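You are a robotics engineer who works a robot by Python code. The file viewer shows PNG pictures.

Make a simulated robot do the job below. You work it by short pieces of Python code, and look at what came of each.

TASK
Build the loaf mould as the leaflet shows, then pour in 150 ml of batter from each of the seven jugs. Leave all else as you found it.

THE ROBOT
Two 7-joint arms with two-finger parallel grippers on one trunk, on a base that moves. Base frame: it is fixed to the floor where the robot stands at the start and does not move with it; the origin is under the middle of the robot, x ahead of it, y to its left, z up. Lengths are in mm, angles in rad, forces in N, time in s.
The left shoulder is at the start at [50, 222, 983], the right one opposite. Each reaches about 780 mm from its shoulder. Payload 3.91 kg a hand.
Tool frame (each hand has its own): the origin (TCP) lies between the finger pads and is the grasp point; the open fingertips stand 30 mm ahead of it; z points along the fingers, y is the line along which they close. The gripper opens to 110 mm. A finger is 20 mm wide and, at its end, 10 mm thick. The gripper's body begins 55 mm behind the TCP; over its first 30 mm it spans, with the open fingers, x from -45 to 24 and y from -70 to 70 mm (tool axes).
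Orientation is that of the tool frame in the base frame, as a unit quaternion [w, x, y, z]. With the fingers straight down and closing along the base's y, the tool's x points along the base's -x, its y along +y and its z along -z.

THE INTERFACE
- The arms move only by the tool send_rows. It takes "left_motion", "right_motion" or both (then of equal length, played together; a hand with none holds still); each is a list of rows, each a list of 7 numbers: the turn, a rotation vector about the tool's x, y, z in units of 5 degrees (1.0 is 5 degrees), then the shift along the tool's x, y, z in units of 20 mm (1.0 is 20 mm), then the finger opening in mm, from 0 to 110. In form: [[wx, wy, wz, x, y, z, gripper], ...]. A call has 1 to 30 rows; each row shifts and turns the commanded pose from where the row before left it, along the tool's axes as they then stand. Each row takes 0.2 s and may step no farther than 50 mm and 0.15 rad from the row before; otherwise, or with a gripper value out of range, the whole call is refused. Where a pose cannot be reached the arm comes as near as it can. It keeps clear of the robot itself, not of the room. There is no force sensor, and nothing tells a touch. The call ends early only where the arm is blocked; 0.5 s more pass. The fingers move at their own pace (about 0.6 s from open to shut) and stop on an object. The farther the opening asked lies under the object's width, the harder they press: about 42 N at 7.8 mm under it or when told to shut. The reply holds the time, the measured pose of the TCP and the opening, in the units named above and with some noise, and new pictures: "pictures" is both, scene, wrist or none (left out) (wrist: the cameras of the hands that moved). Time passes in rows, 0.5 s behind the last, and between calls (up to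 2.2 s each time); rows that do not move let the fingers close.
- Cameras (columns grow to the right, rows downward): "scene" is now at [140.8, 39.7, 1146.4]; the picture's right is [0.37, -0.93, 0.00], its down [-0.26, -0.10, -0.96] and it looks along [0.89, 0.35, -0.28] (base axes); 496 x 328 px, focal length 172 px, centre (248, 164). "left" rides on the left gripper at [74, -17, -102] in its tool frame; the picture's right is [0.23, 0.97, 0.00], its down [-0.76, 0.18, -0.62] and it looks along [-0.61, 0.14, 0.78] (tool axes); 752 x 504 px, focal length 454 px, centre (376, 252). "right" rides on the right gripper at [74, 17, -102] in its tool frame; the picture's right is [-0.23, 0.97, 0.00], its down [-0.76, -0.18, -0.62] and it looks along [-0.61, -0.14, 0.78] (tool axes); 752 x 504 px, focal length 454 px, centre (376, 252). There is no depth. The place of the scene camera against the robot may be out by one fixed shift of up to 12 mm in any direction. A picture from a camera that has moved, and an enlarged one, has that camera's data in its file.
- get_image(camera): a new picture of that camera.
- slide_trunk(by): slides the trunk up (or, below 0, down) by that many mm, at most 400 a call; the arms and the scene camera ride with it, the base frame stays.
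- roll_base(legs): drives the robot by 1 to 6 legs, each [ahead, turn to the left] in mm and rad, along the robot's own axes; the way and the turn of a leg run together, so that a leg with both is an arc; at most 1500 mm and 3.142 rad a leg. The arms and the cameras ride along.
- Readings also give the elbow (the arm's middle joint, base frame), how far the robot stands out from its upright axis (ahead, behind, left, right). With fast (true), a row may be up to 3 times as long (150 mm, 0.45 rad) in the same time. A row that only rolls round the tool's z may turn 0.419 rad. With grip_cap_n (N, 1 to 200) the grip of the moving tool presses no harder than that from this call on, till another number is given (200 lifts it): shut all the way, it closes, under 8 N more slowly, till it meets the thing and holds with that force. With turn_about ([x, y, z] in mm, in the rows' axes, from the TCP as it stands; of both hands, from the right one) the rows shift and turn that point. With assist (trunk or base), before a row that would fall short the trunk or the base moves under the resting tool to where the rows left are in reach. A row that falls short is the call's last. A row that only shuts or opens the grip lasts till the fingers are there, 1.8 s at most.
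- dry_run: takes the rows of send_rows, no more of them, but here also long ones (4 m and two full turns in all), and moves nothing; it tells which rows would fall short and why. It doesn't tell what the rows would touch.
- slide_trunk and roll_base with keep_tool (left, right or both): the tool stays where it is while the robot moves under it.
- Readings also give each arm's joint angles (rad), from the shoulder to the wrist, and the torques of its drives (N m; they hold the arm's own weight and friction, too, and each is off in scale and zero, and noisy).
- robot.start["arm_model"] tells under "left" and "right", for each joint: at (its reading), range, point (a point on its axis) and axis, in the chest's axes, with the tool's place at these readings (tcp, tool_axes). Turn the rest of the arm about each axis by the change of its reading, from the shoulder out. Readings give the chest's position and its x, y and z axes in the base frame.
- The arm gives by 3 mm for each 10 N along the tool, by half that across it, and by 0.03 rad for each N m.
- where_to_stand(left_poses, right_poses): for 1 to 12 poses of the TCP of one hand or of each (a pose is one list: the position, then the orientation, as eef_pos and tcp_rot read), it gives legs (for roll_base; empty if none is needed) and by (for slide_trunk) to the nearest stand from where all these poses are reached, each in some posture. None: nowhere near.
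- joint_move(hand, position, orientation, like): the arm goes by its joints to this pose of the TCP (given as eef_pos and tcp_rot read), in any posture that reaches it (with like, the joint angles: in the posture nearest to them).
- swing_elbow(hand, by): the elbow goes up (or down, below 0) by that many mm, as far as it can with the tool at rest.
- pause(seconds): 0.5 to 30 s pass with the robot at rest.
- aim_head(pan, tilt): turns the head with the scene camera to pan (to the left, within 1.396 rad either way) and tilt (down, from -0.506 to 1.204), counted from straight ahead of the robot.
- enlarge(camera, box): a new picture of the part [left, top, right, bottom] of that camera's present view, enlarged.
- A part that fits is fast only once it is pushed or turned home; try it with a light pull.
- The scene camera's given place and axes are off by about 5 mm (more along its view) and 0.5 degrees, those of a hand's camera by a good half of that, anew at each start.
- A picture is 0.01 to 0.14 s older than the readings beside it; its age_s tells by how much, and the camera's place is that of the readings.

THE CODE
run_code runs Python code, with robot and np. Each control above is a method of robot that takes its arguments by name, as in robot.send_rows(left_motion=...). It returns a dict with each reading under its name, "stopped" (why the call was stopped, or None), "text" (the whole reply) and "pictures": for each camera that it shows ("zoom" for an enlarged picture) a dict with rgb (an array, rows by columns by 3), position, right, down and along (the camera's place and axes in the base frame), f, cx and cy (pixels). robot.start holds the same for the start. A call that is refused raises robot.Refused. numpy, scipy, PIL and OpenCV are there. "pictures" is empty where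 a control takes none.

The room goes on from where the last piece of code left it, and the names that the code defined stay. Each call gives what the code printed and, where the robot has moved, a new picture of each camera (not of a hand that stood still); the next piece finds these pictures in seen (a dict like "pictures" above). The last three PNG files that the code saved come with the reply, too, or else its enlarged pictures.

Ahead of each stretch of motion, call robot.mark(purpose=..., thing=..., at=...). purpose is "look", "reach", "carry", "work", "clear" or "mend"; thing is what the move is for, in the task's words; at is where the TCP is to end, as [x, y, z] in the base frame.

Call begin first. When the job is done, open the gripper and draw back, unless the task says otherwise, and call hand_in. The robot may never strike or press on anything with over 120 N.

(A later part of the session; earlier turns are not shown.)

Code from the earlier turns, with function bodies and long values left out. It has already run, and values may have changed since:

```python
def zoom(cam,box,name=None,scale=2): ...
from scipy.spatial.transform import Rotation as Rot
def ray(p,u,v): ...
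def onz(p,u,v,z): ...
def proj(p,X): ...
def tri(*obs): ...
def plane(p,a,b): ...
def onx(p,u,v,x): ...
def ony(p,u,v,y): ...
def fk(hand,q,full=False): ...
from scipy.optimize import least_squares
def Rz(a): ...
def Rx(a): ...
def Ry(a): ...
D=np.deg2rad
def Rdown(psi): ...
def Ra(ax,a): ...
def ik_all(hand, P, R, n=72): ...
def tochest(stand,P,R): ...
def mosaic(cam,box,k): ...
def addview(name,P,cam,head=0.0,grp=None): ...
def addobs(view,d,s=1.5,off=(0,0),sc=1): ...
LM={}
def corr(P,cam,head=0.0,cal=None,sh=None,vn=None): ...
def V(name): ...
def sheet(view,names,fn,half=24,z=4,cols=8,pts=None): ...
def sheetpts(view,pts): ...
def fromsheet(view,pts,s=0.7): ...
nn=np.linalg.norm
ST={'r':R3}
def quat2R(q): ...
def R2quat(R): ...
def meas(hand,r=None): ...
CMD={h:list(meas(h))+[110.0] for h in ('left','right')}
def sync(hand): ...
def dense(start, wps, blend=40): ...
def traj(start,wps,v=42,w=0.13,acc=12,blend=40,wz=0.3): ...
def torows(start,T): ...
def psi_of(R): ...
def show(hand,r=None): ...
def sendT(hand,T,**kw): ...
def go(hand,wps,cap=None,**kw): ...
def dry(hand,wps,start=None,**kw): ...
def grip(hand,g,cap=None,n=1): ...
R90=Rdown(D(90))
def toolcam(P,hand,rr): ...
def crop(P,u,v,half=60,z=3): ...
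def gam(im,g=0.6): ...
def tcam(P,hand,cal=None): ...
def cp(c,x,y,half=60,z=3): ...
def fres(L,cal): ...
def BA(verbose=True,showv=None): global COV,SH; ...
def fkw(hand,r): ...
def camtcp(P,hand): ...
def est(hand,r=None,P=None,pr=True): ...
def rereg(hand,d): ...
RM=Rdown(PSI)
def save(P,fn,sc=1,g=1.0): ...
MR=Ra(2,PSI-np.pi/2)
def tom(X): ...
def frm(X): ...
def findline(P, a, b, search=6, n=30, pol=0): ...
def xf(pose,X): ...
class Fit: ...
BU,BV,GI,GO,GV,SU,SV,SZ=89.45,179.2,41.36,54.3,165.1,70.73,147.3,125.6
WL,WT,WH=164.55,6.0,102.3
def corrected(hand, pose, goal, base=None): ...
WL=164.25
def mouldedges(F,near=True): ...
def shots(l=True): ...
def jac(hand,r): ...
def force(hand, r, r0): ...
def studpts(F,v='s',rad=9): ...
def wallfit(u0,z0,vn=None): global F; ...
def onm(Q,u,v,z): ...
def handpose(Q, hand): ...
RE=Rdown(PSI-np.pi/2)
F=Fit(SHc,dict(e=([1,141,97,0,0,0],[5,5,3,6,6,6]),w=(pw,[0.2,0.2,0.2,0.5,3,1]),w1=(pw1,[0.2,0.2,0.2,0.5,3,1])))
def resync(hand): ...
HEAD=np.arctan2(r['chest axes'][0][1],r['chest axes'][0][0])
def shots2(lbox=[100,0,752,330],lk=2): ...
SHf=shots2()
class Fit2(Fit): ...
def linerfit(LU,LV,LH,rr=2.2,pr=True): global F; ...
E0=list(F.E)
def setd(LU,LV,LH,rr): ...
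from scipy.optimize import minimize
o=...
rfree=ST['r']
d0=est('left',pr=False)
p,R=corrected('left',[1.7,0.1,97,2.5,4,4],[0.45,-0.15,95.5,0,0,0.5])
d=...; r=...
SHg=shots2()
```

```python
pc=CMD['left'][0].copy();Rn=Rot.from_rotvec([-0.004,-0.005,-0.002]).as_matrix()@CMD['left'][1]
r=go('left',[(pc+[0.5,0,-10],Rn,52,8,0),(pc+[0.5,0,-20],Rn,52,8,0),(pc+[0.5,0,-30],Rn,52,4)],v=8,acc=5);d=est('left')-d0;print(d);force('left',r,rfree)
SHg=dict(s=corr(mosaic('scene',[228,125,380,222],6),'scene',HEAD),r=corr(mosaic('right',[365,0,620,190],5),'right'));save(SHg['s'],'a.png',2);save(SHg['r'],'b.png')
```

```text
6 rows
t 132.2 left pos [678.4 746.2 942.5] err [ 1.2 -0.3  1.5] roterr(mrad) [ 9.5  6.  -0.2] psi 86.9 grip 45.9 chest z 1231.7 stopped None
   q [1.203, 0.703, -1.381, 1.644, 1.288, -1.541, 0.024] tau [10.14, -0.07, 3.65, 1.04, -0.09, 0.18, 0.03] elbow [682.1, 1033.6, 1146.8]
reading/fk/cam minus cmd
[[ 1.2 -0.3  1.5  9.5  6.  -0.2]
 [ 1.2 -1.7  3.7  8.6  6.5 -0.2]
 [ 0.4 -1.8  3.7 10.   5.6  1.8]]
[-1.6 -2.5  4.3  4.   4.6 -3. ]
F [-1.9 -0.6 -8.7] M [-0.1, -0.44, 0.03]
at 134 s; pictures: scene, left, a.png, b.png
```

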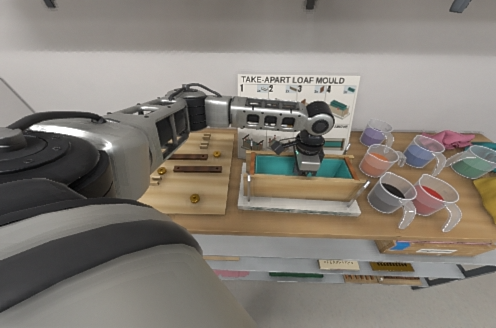

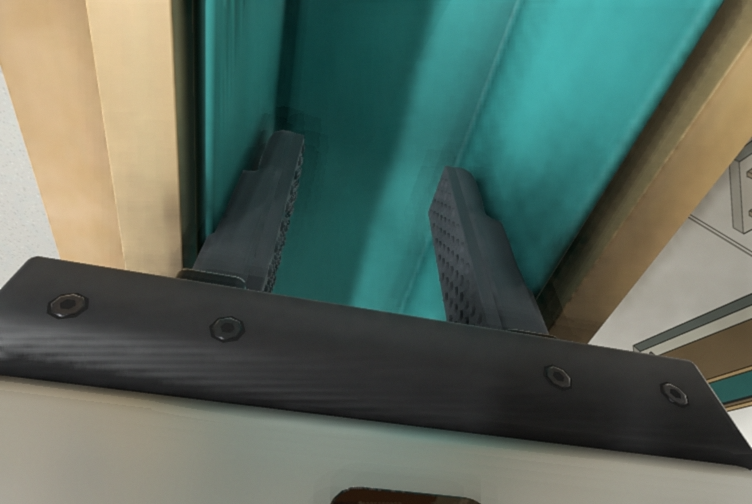

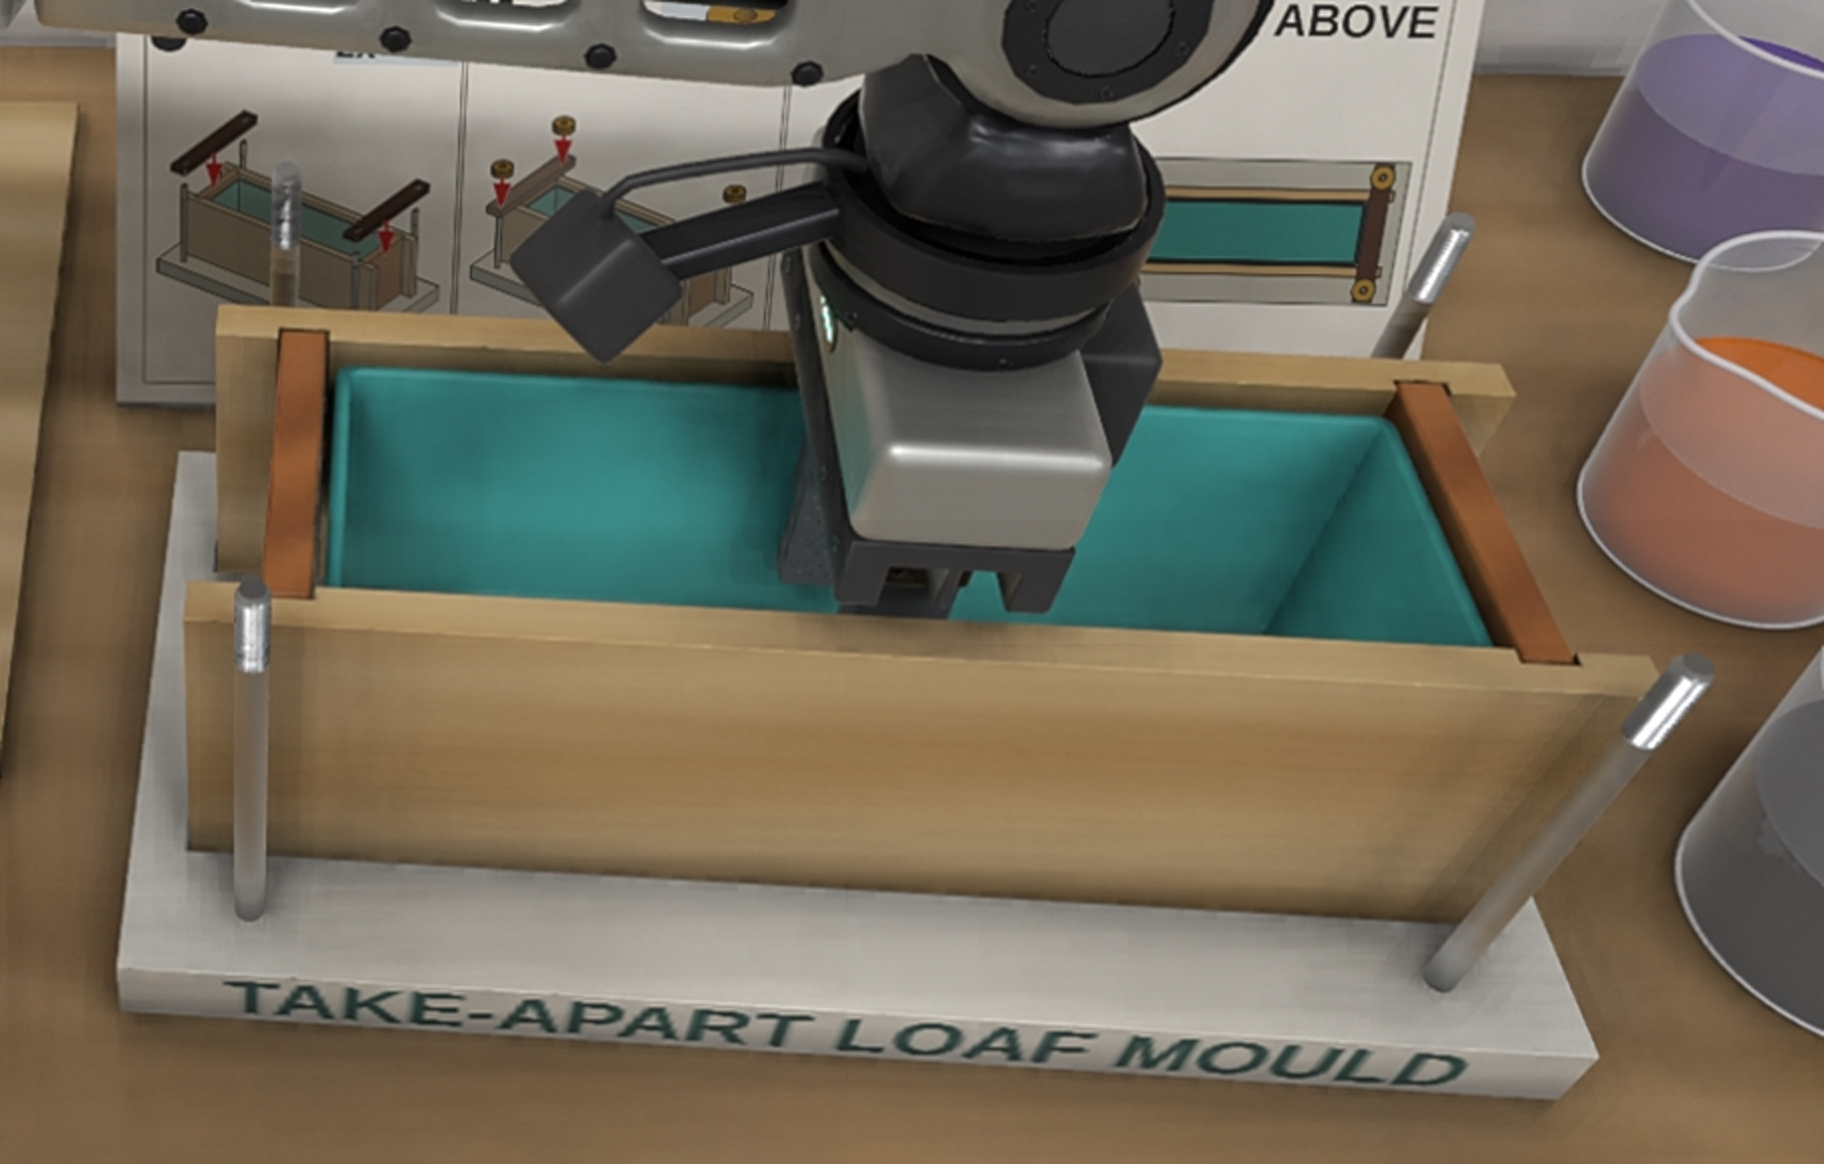

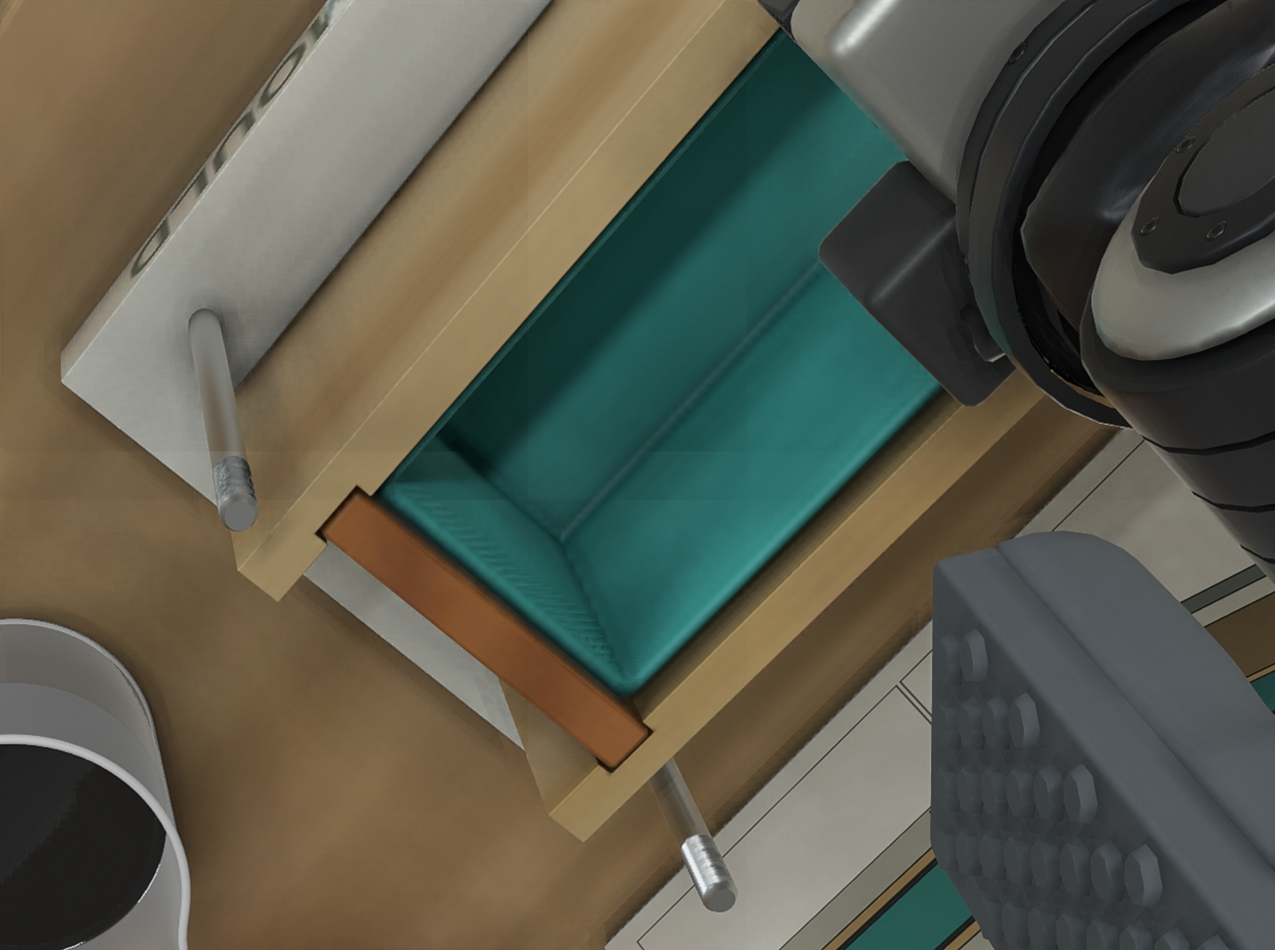

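```python
rereg('left',np.array([1.5,0.2,-1.2,5,3,2]))
p0=CMD['left'][0].copy()
B1=(LM['bar1_l']+LM['bar1_r'])/2;B2=(LM['bar2_l']+LM['bar2_r'])/2;print(B1,B2,LM['bar1_l']-LM['bar1_r'],LM['bar2_l']-LM['bar2_r'])
dv=LM['bar1_l']-LM['bar1_r'];RB1=Rdown(np.arctan2(dv[1],dv[0]))
wp=[(p0+[0,0,110],RM,38,25,30),([715,960,1058],R90,40,None,40),([B1[0],B1[1],1020],RB1,42,None,40),([B1[0],B1[1],965],RB1,42,20)]
rr=dry('left',wp+[([B1[0],B1[1],900],RB1,42)])
if 'every row' in rr['text']:
    robot.mark(purpose='clear',thing='liner of the loaf mould',at=[float(x) for x in p0+[0,0,110]])
    r=grip('left',36)
    robot.mark(purpose='reach',thing='first clamping bar of the loaf mould',at=[float(B1[0]),float(B1[1]),901])
    r=go('left',wp);est('left')
    M12=mosaic('left',[100,0,700,330],2.5);save(M12,'a.png')
```

```text
[ 749.1 1084.9  881. ] [ 812.  1148.3  881. ] [ -1.2 141.8  -0. ] [  0.2 141.8   0. ]
21 rows: every row is in reach
t 136.8 left pos [677.7 746.  939.7] err [-1.  -0.7 -0.1] roterr(mrad) [ 0.1 -1.2 -2.2] psi 86.9 grip 35.7 chest z 1231.1 stopped None
   q [1.196, 0.709, -1.384, 1.655, 1.276, -1.531, 0.03] tau [12.18, 1.11, 5.21, 1.97, -0.06, -0.02, 0.05] elbow [680.5, 1036.9, 1146.5]
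18 rows
t 140.8 left pos [ 748.6 1083.2  964.1] err [-0.5 -1.7 -0.9] roterr(mrad) [-1.4  1.4 -2.5] psi 90.3 grip 42.0 chest z 1231.9 stopped None
   q [1.073, 1.752, -1.41, 1.941, 1.536, -1.232, -0.635] tau [3.67, 4.54, 4.91, 0.26, -0.02, -0.06, 0.07] elbow [570.8, 1292.1, 1250.2]
reading/fk/cam minus cmd
[[-0.5 -1.7 -0.9 -1.4  1.4 -2.5]
 [-0.3 -0.8 -0.3 -2.4  3.  -3.5]
 [ 0.4 -2.4  0.2 -3.6  1.8 -3.8]]
at 141 s; pictures: scene, left, a.png
```

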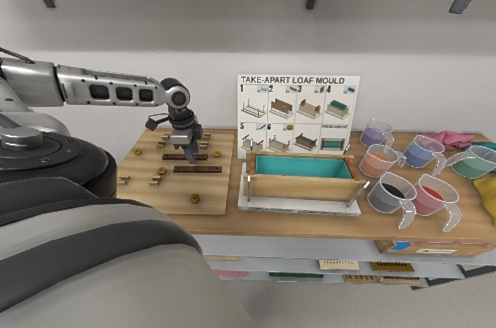

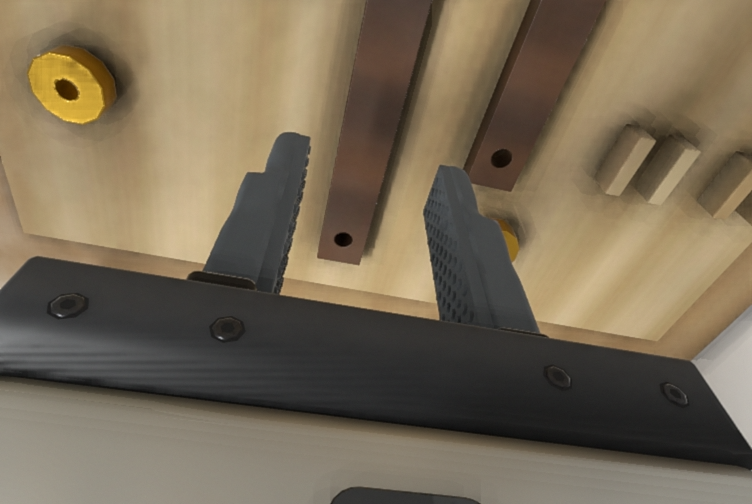

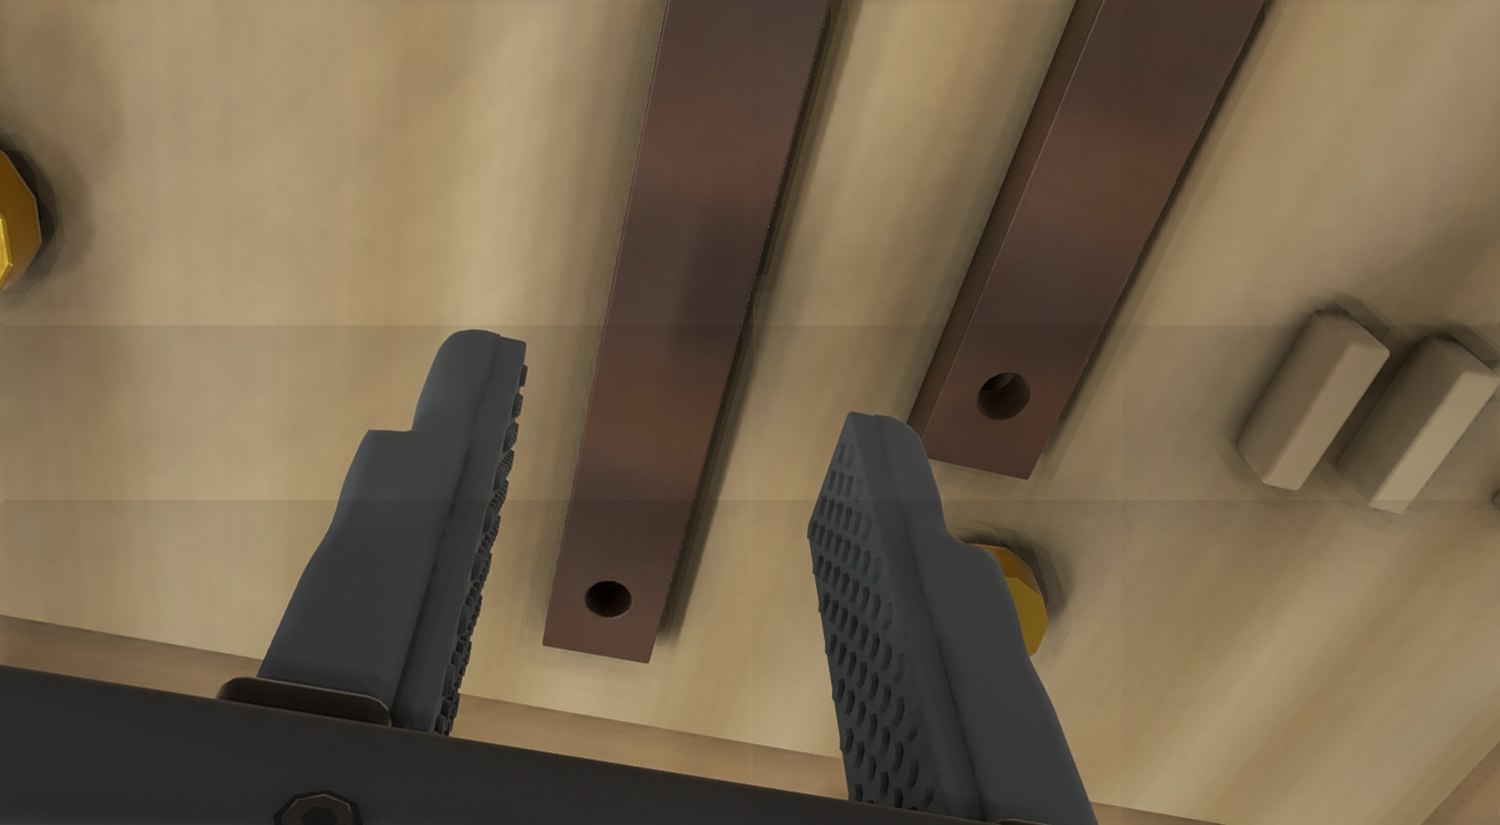

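```python
addview('l12',M12,'left');addobs('l12',dict(bar1_r=(608.5,599),bar2_r=(1004,396)),0.8)
BA(showv=['l12'])
ph,Rh=handpose(V('l12'),'left');dr=1000*Rot.from_matrix(Rh@CMD['left'][1].T).as_rotvec();print(ph,dr)
B1=(LM['bar1_l']+LM['bar1_r'])/2;B2=(LM['bar2_l']+LM['bar2_r'])/2;print(B1,LM['t_fr'],[onz(V('l12'),u,v,B1[2]) for u,v in [(543,645),(649,662),(665,0),(829,0),(585,599),(632,599)]])
rereg('left',np.concatenate([(ph-CMD['left'][0])*0.8,dr*0.7]))
r=go('left',[([B1[0],B1[1],925],RB1,38,20,10),([B1[0],B1[1],B1[2]+20.5],RB1,36,10)],v=25)
r=grip('left',0,cap=200);d=est('left')
Mg=mosaic('left',[230,0,600,330],2);save(Mg,'a.png');Ms=mosaic('scene',[160,140,242,195],6);save(Ms,'b.png',2)
```

```text
cost 44.7 n 177
scene [ -0.6  -2.    2.9 -10.1   2.1   1. ] +- [1.8 2.6 3.2 1.3 1.3 1.2]
left [ 0.8  3.  -3.9 -0.1  5.3  3.5] +- [0.2 0.3 0.4 1.2 1.  0.5]
right [-0.5 -0.5  2.4  0.2  3.6  1.3] +- [0.9 1.  1.  1.6 1.3 1.3]
shift [-1.5  0.7  3.5]
l12 rms 0.23 [-0.5 -0.9 -0.6  0.3 -0.2 -0.3] []
[ 748.7 1083.5  965.1] [-3.4  2.2 -3.6]
[ 749.2 1084.7  880.9] [976.9 968.5 868.1] [array([738.3, 998.3, 880.9]), array([761.8, 998.9, 880.9]), array([ 736.9, 1125.9,  880.9]), array([ 760.7, 1131.6,  880.9]), array([ 745. , 1012.8,  880.9]), array([ 754.7, 1015. ,  880.9])]
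6 rows
t 142.6 left pos [ 749.8 1084.6  900.9] err [ 0.6 -0.1 -0.5] roterr(mrad) [-2.8 -5.7 -3.9] psi 90.2 grip 35.9 chest z 1231.9 stopped None
   q [0.974, 1.665, -1.508, 1.861, 1.461, -1.044, -0.609] tau [4.6, 6.04, 4.72, 0.66, -0.03, -0.14, 0.08] elbow [588.1, 1274.4, 1236.4]
t 143.2 left pos [ 749.9 1084.7  900.9] err [ 0.7 -0.  -0.5] roterr(mrad) [-2.8 -2.8 -1.1] psi 90.4 grip 22.8 chest z 1231.9 stopped None
   q [0.974, 1.667, -1.508, 1.861, 1.461, -1.044, -0.609] tau [4.27, 5.27, 4.64, 0.34, 0.03, -0.09, 0.02] elbow [588.1, 1274.4, 1236.4]
reading/fk/cam minus cmd
[[ 0.7 -0.  -0.5 -2.8 -2.8 -1.1]
 [ 0.2  1.4  0.5 -1.  -2.7 -1.8]
 [ 1.1  0.3 -0.3 -3.  -3.9 -3.5]]
at 143 s; pictures: scene, left, a.png, b.png
```

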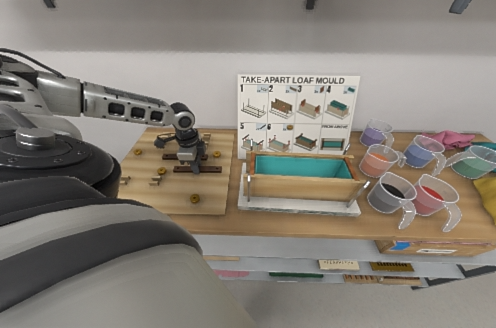

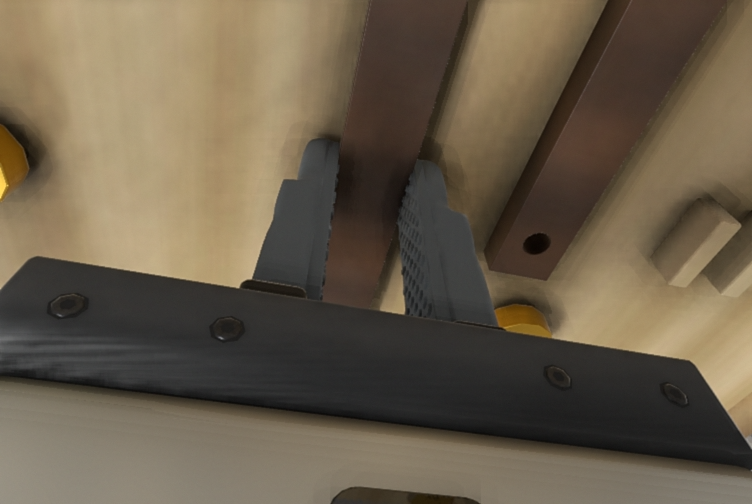

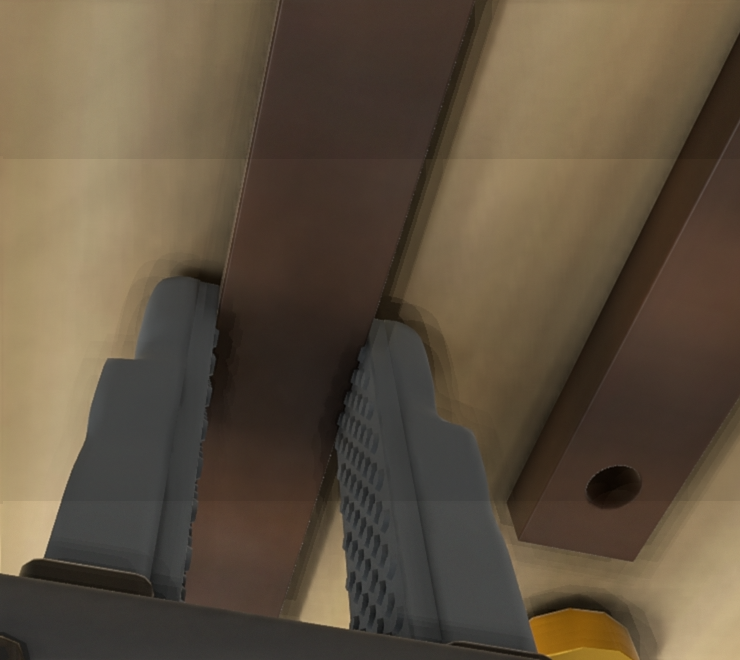

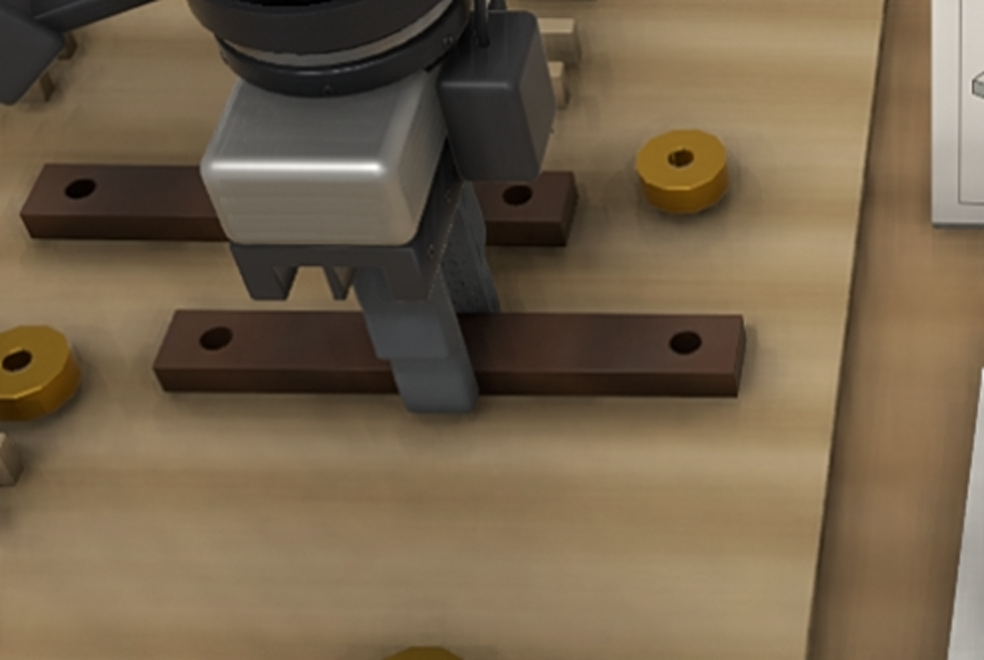

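```python
p0=CMD['left'][0].copy();tg=frm([-0.8,-SV,SZ+4+33])
wp=[(p0+[0,0,45],None,0,25,20),([735,1040,1072],Rdown(D(75)),0,None,50),([tg[0]+5,tg[1]+40,1072],RE,0,None,30),(tg,RE,0,15)]
wp=[(p0+[0,0,45],None,0,25,20),([735,1040,1075],Rdown(D(75)),0,None,50),([tg[0],tg[1],1075],RE,0,None,22),(tg,RE,0,12)]
rr=dry('left',wp,w=0.145)
if 'every row' in rr['text']:
    robot.mark(purpose='carry',thing='first clamping bar of the loaf mould',at=[float(tg[0]),float(tg[1]),1012])
    r=go('left',wp,w=0.145);est('left')
    SHh=dict(s=corr(mosaic('scene',[310,135,392,222],6),'scene',HEAD),r=corr(mosaic('right',[365,40,560,200],6),'right'),l=corr(mosaic('left',[100,0,600,330],2),'left'));save(SHh['s'],'a.png',2);save(SHh['r'],'b.png');save(SHh['l'],'c.png')
```

```text
20 rows: every row is in reach
20 rows
t 147.7 left pos [ 671.1  601.3 1045.9] err [ 0.8  1.4 -2.1] roterr(mrad) [-0.1 -4.   4. ] psi -2.5 grip 22.8 chest z 1234.6 stopped None
   q [1.452, 0.209, -1.33, 1.051, 1.354, -1.698, -1.642] tau [15.83, -0.17, 4.33, 1.55, -0.08, 0.0, 0.03] elbow [643.6, 885.8, 1204.6]
reading/fk/cam minus cmd
[[ 0.8  1.4 -2.1 -0.1 -4.   4. ]
 [ 1.1  0.8 -1.1 -0.1 -7.2  4.4]
 [-0.6  1.4 -1.4  2.5 -5.2  2.9]]
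at 148 s; pictures: scene, left, a.png, b.png, c.png
```

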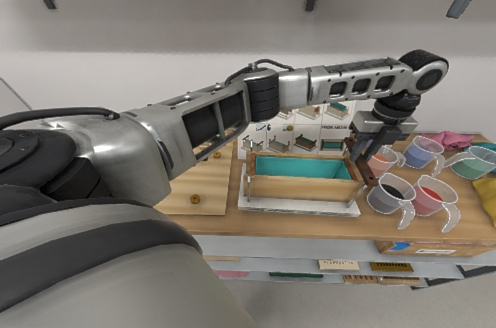

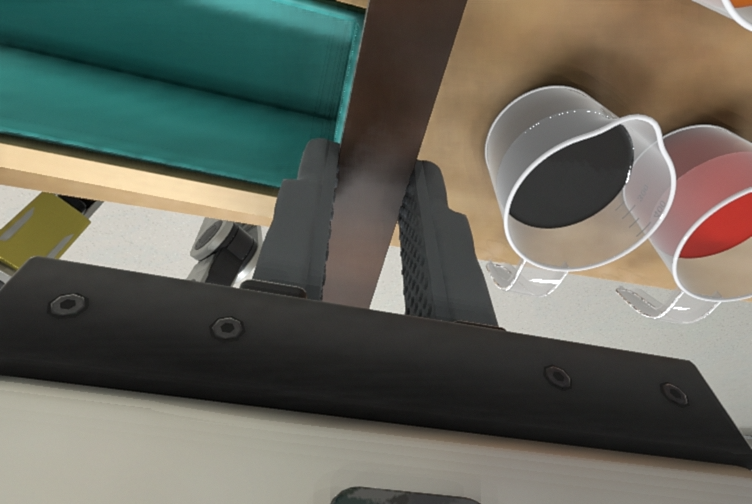

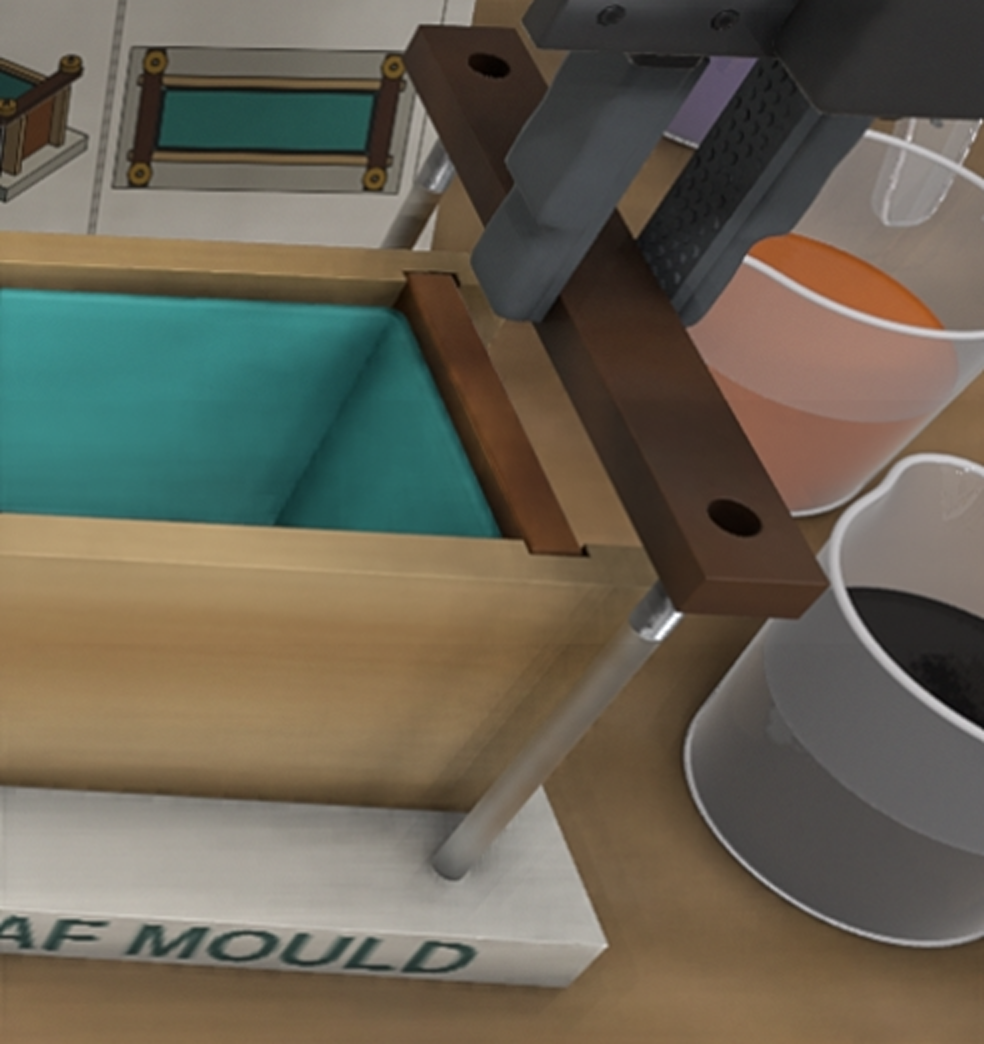

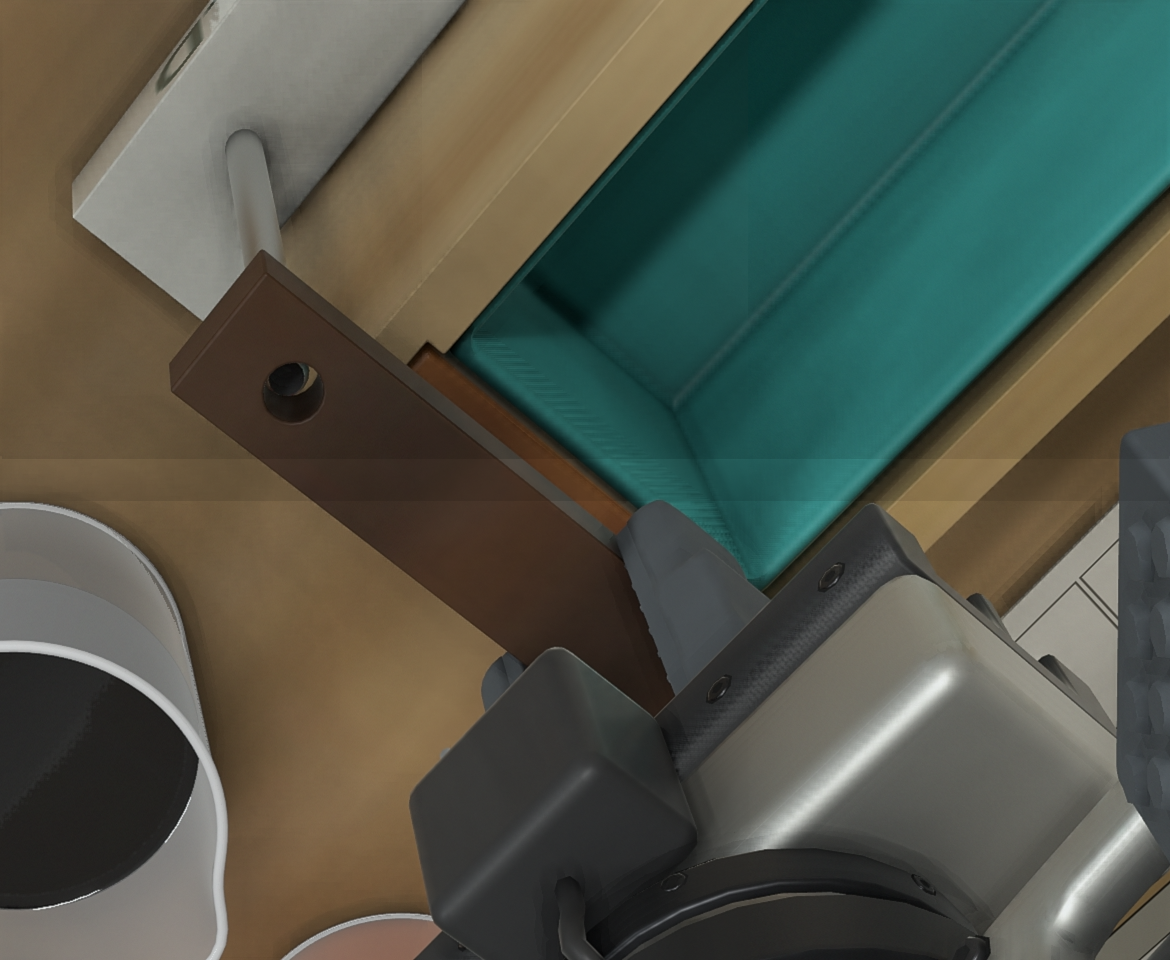

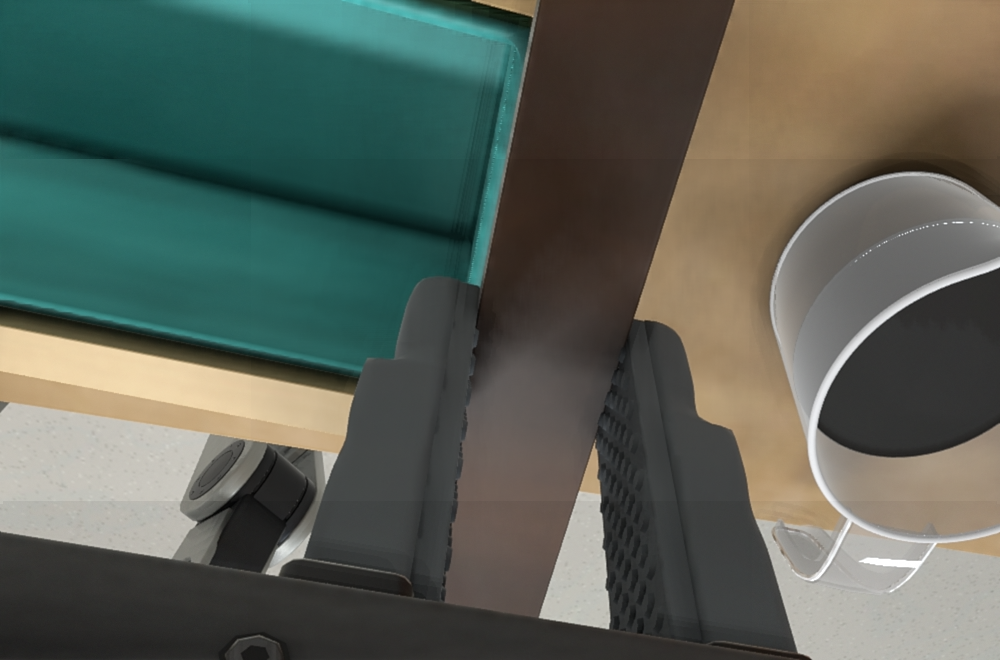

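```python
BL,BW,BT,BH=85.3,11.8,12.3,70.85
F=Fit2({k:SHh[k] for k in 'sr'},dict(b=([0,-SV,128.5,0,0,0],[4,4,2,6,8,8]),w=([-47.81,-0.35,-8.68,0,3,0],[0.3,0.2,0.2,0.5,5,1]),w1=([47.8,-0.37,-8.7,0,0,0],[0.3,0.2,0.2,0.5,4,1])))
F.point('s',None,[-BU,-BV,0],608/2,945/2);F.point('r',None,[-BU,-BV,0],73,217);F.solve(False)
F.edge('s',None,[-GO,-120,0],[-GO,130,0],3);F.edge('s',None,[-85,-BV,0],[-50,-BV,0],3);F.edge('r',None,[-85,-BV,0],[-57,-BV,0],4);F.edge('r',None,[-GO,-140,0],[-GO,0,0],4)
F.edge('s','w',[WT,-125,WH],[WT,125,WH],3);F.edge('r','w',[WT,-125,WH],[WT,25,WH],4);F.edge('s','w1',[WT,-125,WH],[WT,125,WH],3)
def studsil(F,v,su,sv,z0,z1,rs=4.0):
    Q=F.cam(v);A,B=frm([su,sv,z0]),frm([su,sv,z1]);n_=np.cross(B-A,A-Q['position']);n_/=nn(n_)
    for sg in (1,-1):
        a,b=proj(Q,np.array([A+sg*rs*n_,B+sg*rs*n_]));k=len(F.E)
        F.edge(v,None,[su,sv,z0],[su,sv,z1],3,0.7,px=(a,b),r=rs)
        if len(F.E)>k: F.out=dict(F.out);F.out[k]=MR.T@(sg*n_)
studsil(F,'s',-SU,-SV,15,100);studsil(F,'r',-SU,-SV,10,60);studsil(F,'s',SU,-SV,88,112)
F.point('s','b',[-BH,0,BT],735/2,518/2,0.5);F.point('s','b',[BH,0,BT],488/2,66/2,0.5);F.point('r','b',[-BH,0,BT],293.5,393.5,0.8)
F.edge('r','b',[-BL,-BW,BT],[BL,-BW,BT],3,px=[(180,398),(495,645)]);F.edge('r','b',[-BL,BW,0],[BL,BW,0],3,px=[(272,256),(610,532)]);F.edge('r','b',[-BL,-BW,0],[-BL,BW,0],3,px=[(176,357),(256,256)])
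F.edge('s','b',[-BL,BW,0],[BL,BW,0],2,px=[(540/2,335/2),(670/2,595/2)]);F.edge('s','b',[-BL,BW,0],[BL,BW,0],2,px=[(408/2,66/2),(480/2,212/2)]);F.edge('s','b',[-BL,-BW,BT],[BL,-BW,BT],2,px=[(695/2,340/2),(825/2,572/2)]);F.edge('s','b',[-BL,-BW,0],[-BL,BW,0],2,px=[(690/2,613/2),(795/2,617/2)]);F.edge('s','b',[BL,-BW,BT],[BL,BW,BT],2,px=[(422/2,24/2),(510/2,27/2)])
F.solve();F.draw('s','a.png',2)
print(xf(F.pose['b'],[[-BH,0,0],[BH,0,0]]))
```

```text
s [ 0.2 -0.1 -0.6 -0.1  0.   1. ]
r [ 1.3 -0.1 -0.3 -0.9 -0.1 -2. ]
b [-2.61, -144.38, 129.81, 0.54, -12.8, 6.83] +- [0.23, 0.21, 0.35, 5.27, 2.83, 1.69]
w [-47.83, -0.35, -8.72, 0.04, 2.62, -0.25] +- [0.26, 0.2, 0.19, 0.5, 2.9, 0.91]
w1 [47.79, -0.37, -8.7, 0.02, -0.13, -0.08] +- [0.27, 0.2, 0.19, 0.5, 3.35, 0.98]
  big s None [ -70.7 -147.3   15. ] [ -70.7 -147.3  100. ] [0.5 1.8]
  big r None [ -70.7 -147.3   10. ] [ -70.7 -147.3   60. ] [-1.1 -3.4]
  big s None [  70.7 -147.3   88. ] [  70.7 -147.3  112. ] [-0.5 -2.5]
  big s b [-85.3  11.8   0. ] [85.3 11.8  0. ] [0.7 1. ]
  big s b [-85.3 -11.8  12.3] [ 85.3 -11.8  12.3] [-1.1 -0.7]
  big s b [70.8  0.  12.3] [244.  33.] [ 1.1 -1. ]
  big r b [-70.8   0.   12.3] [293.5 393.5] [-5.4 -4.7]
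[[ -73.5 -144.9  128.9]
 [  68.2 -143.9  130.7]]
at 148 s; pictures: a.png
```

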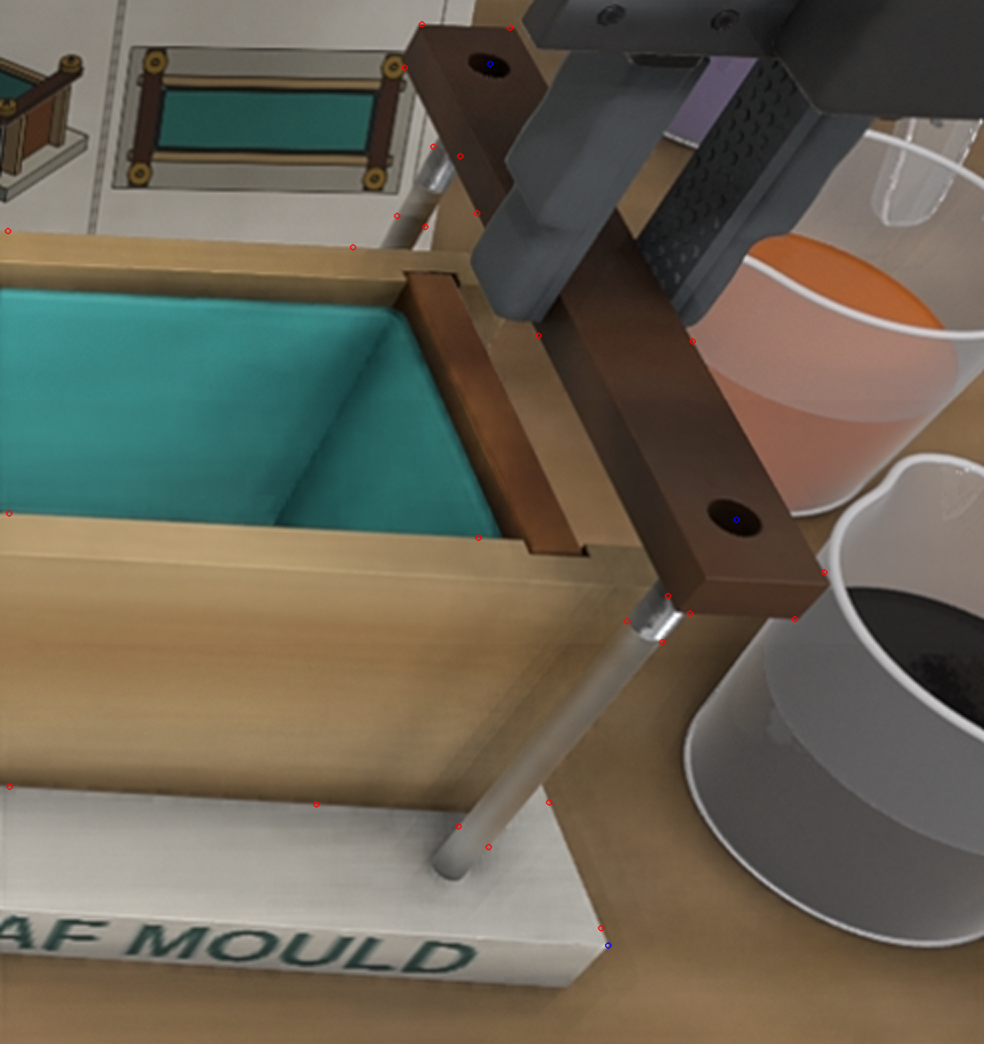

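```python
E0=list(F.E);P0=list(F.Pt)
def setb(bl,bw,bt):
    f=lambda X:np.array([np.sign(X[0])*bl if abs(X[0])>80 else X[0],np.sign(X[1])*bw,bt if X[2]>5 else 0])
    F.E=[e[:2]+(f(e[2]),f(e[3]))+e[4:] if e[1]=='b' else e for e in E0];F.Pt=[p[:2]+(f(p[2]),)+p[3:] if p[1]=='b' else p for p in P0]
    F.solve(False);return F.cost
o=minimize(lambda x:setb(*x),[86,11.8,11.5],method='Powell',options=dict(maxfev=80,xtol=0.05,ftol=0.02));print(np.round(o.x,2),o.fun);setb(*o.x);F.solve();BL,BW,BT=o.x
print(xf(F.pose['b'],[[-BH,0,0],[BH,0,0]]))
print('stud top in r',proj(F.cam('r'),frm([-SU,-SV,SZ])),proj(F.cam('r'),F.W('b',[-BH,0,0])))
save(crop(SHh['r'],293,390,50,8),'a.png',1,0.5)
```

```text
[86.8 11.9 11.2] 15.247545113750615
s [-0.  -0.2 -0.2 -0.6  0.6  0.5]
r [ 0.5  0.1 -0.4 -0.7  0.9 -1. ]
b [-1.42, -144.74, 129.62, 3.79, -6.81, 5.29] +- [0.21, 0.2, 0.32, 5.44, 2.34, 1.47]
w [-47.84, -0.35, -8.7, 0.04, 2.25, -0.34] +- [0.26, 0.2, 0.19, 0.5, 2.9, 0.93]
w1 [47.77, -0.37, -8.71, 0.02, -0.5, -0.08] +- [0.27, 0.2, 0.19, 0.5, 3.34, 0.98]
  big r None [ -70.7 -147.3   10. ] [ -70.7 -147.3   60. ] [-0.9 -2.9]
  big s None [  70.7 -147.3   88. ] [  70.7 -147.3  112. ] [-0.8 -2.8]
[[ -72.3 -145.1  129.1]
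 [  69.4 -144.4  130.1]]
stud top in r [286.4 375.6] [289.5 367.3]
at 148 s; pictures: a.png
```

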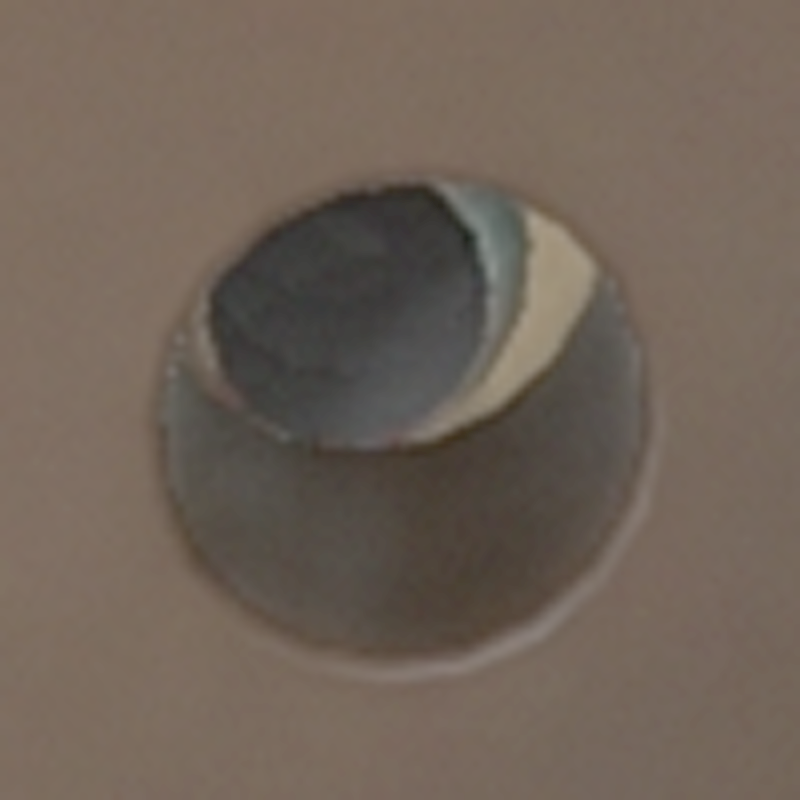

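```python
robot.mark(purpose='work',thing='first clamping bar onto its studs',at=[671,600,1010])
rfree=ST['r'];d0=est('left',pr=False)
p,R=corrected('left',F.pose['b'],[0,-SV-0.1,127.5,0,-1,0.5])
r=go('left',[(p,R,0,3,0),(p+[0,0,-7.5],R,0,3)],v=3,acc=3);d=est('left')-d0;print(d);force('left',r,rfree)
if d[2]<2.0:
    r=go('left',[(p+[0,0,-28],R,0,8,0),(p+[0,0,-37],R,0,4)],v=8,acc=5);d=est('left')-d0;print(d);force('left',r,rfree)
save(mosaic('scene',[310,135,392,222],6),'a.png',2);save(mosaic('right',[365,40,560,200],6),'b.png')
```

```text
5 rows
t 148.9 left pos [ 672.9  596.  1037.3] err [ 1.1 -1.3 -1.1] roterr(mrad) [ 5.6 -2.   0.8] psi -3.0 grip 22.8 chest z 1234.6 stopped None
   q [1.436, 0.192, -1.333, 1.012, 1.349, -1.679, -1.672] tau [16.19, -0.84, 4.22, 1.59, -0.05, -0.04, 0.06] elbow [639.0, 883.8, 1200.0]
reading/fk/cam minus cmd
[[ 1.1 -1.3 -1.1  5.6 -2.   0.8]
 [ 0.7 -0.2 -2.5  4.6 -2.3  0.3]
 [ 0.2  0.7 -0.6  5.8 -2.4 -0.6]]
[ 0.2 -1.5  0.1  4.5  3.2 -3.6]
F [ 0.1 -2.6  0.6] M [0.54, 0.04, 0.03]
6 rows
t 150.5 left pos [ 673.7  596.6 1008.8] err [ 1.9 -0.7 -0.1] roterr(mrad) [ 1.6 -1.9 -1.2] psi -3.1 grip 22.8 chest z 1232.4 stopped None
   q [1.41, 0.195, -1.375, 1.005, 1.354, -1.621, -1.676] tau [12.8, -0.71, 3.31, 1.27, 0.08, 0.27, 0.08] elbow [638.7, 883.1, 1190.9]
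reading/fk/cam minus cmd
[[ 1.9 -0.7 -0.1  1.6 -1.9 -1.2]
 [ 0.9 -0.9  1.1  0.9 -2.1 -0.1]
 [-0.1  0.5  3.1  0.4 -3.8  0.9]]
[ 0.5 -1.5  2.9  0.2  2.9 -3.9]
F [-0.1 -2.2 -6. ] M [0.12, 0.14, 0.05]
at 151 s; pictures: scene, left, a.png, b.png
```

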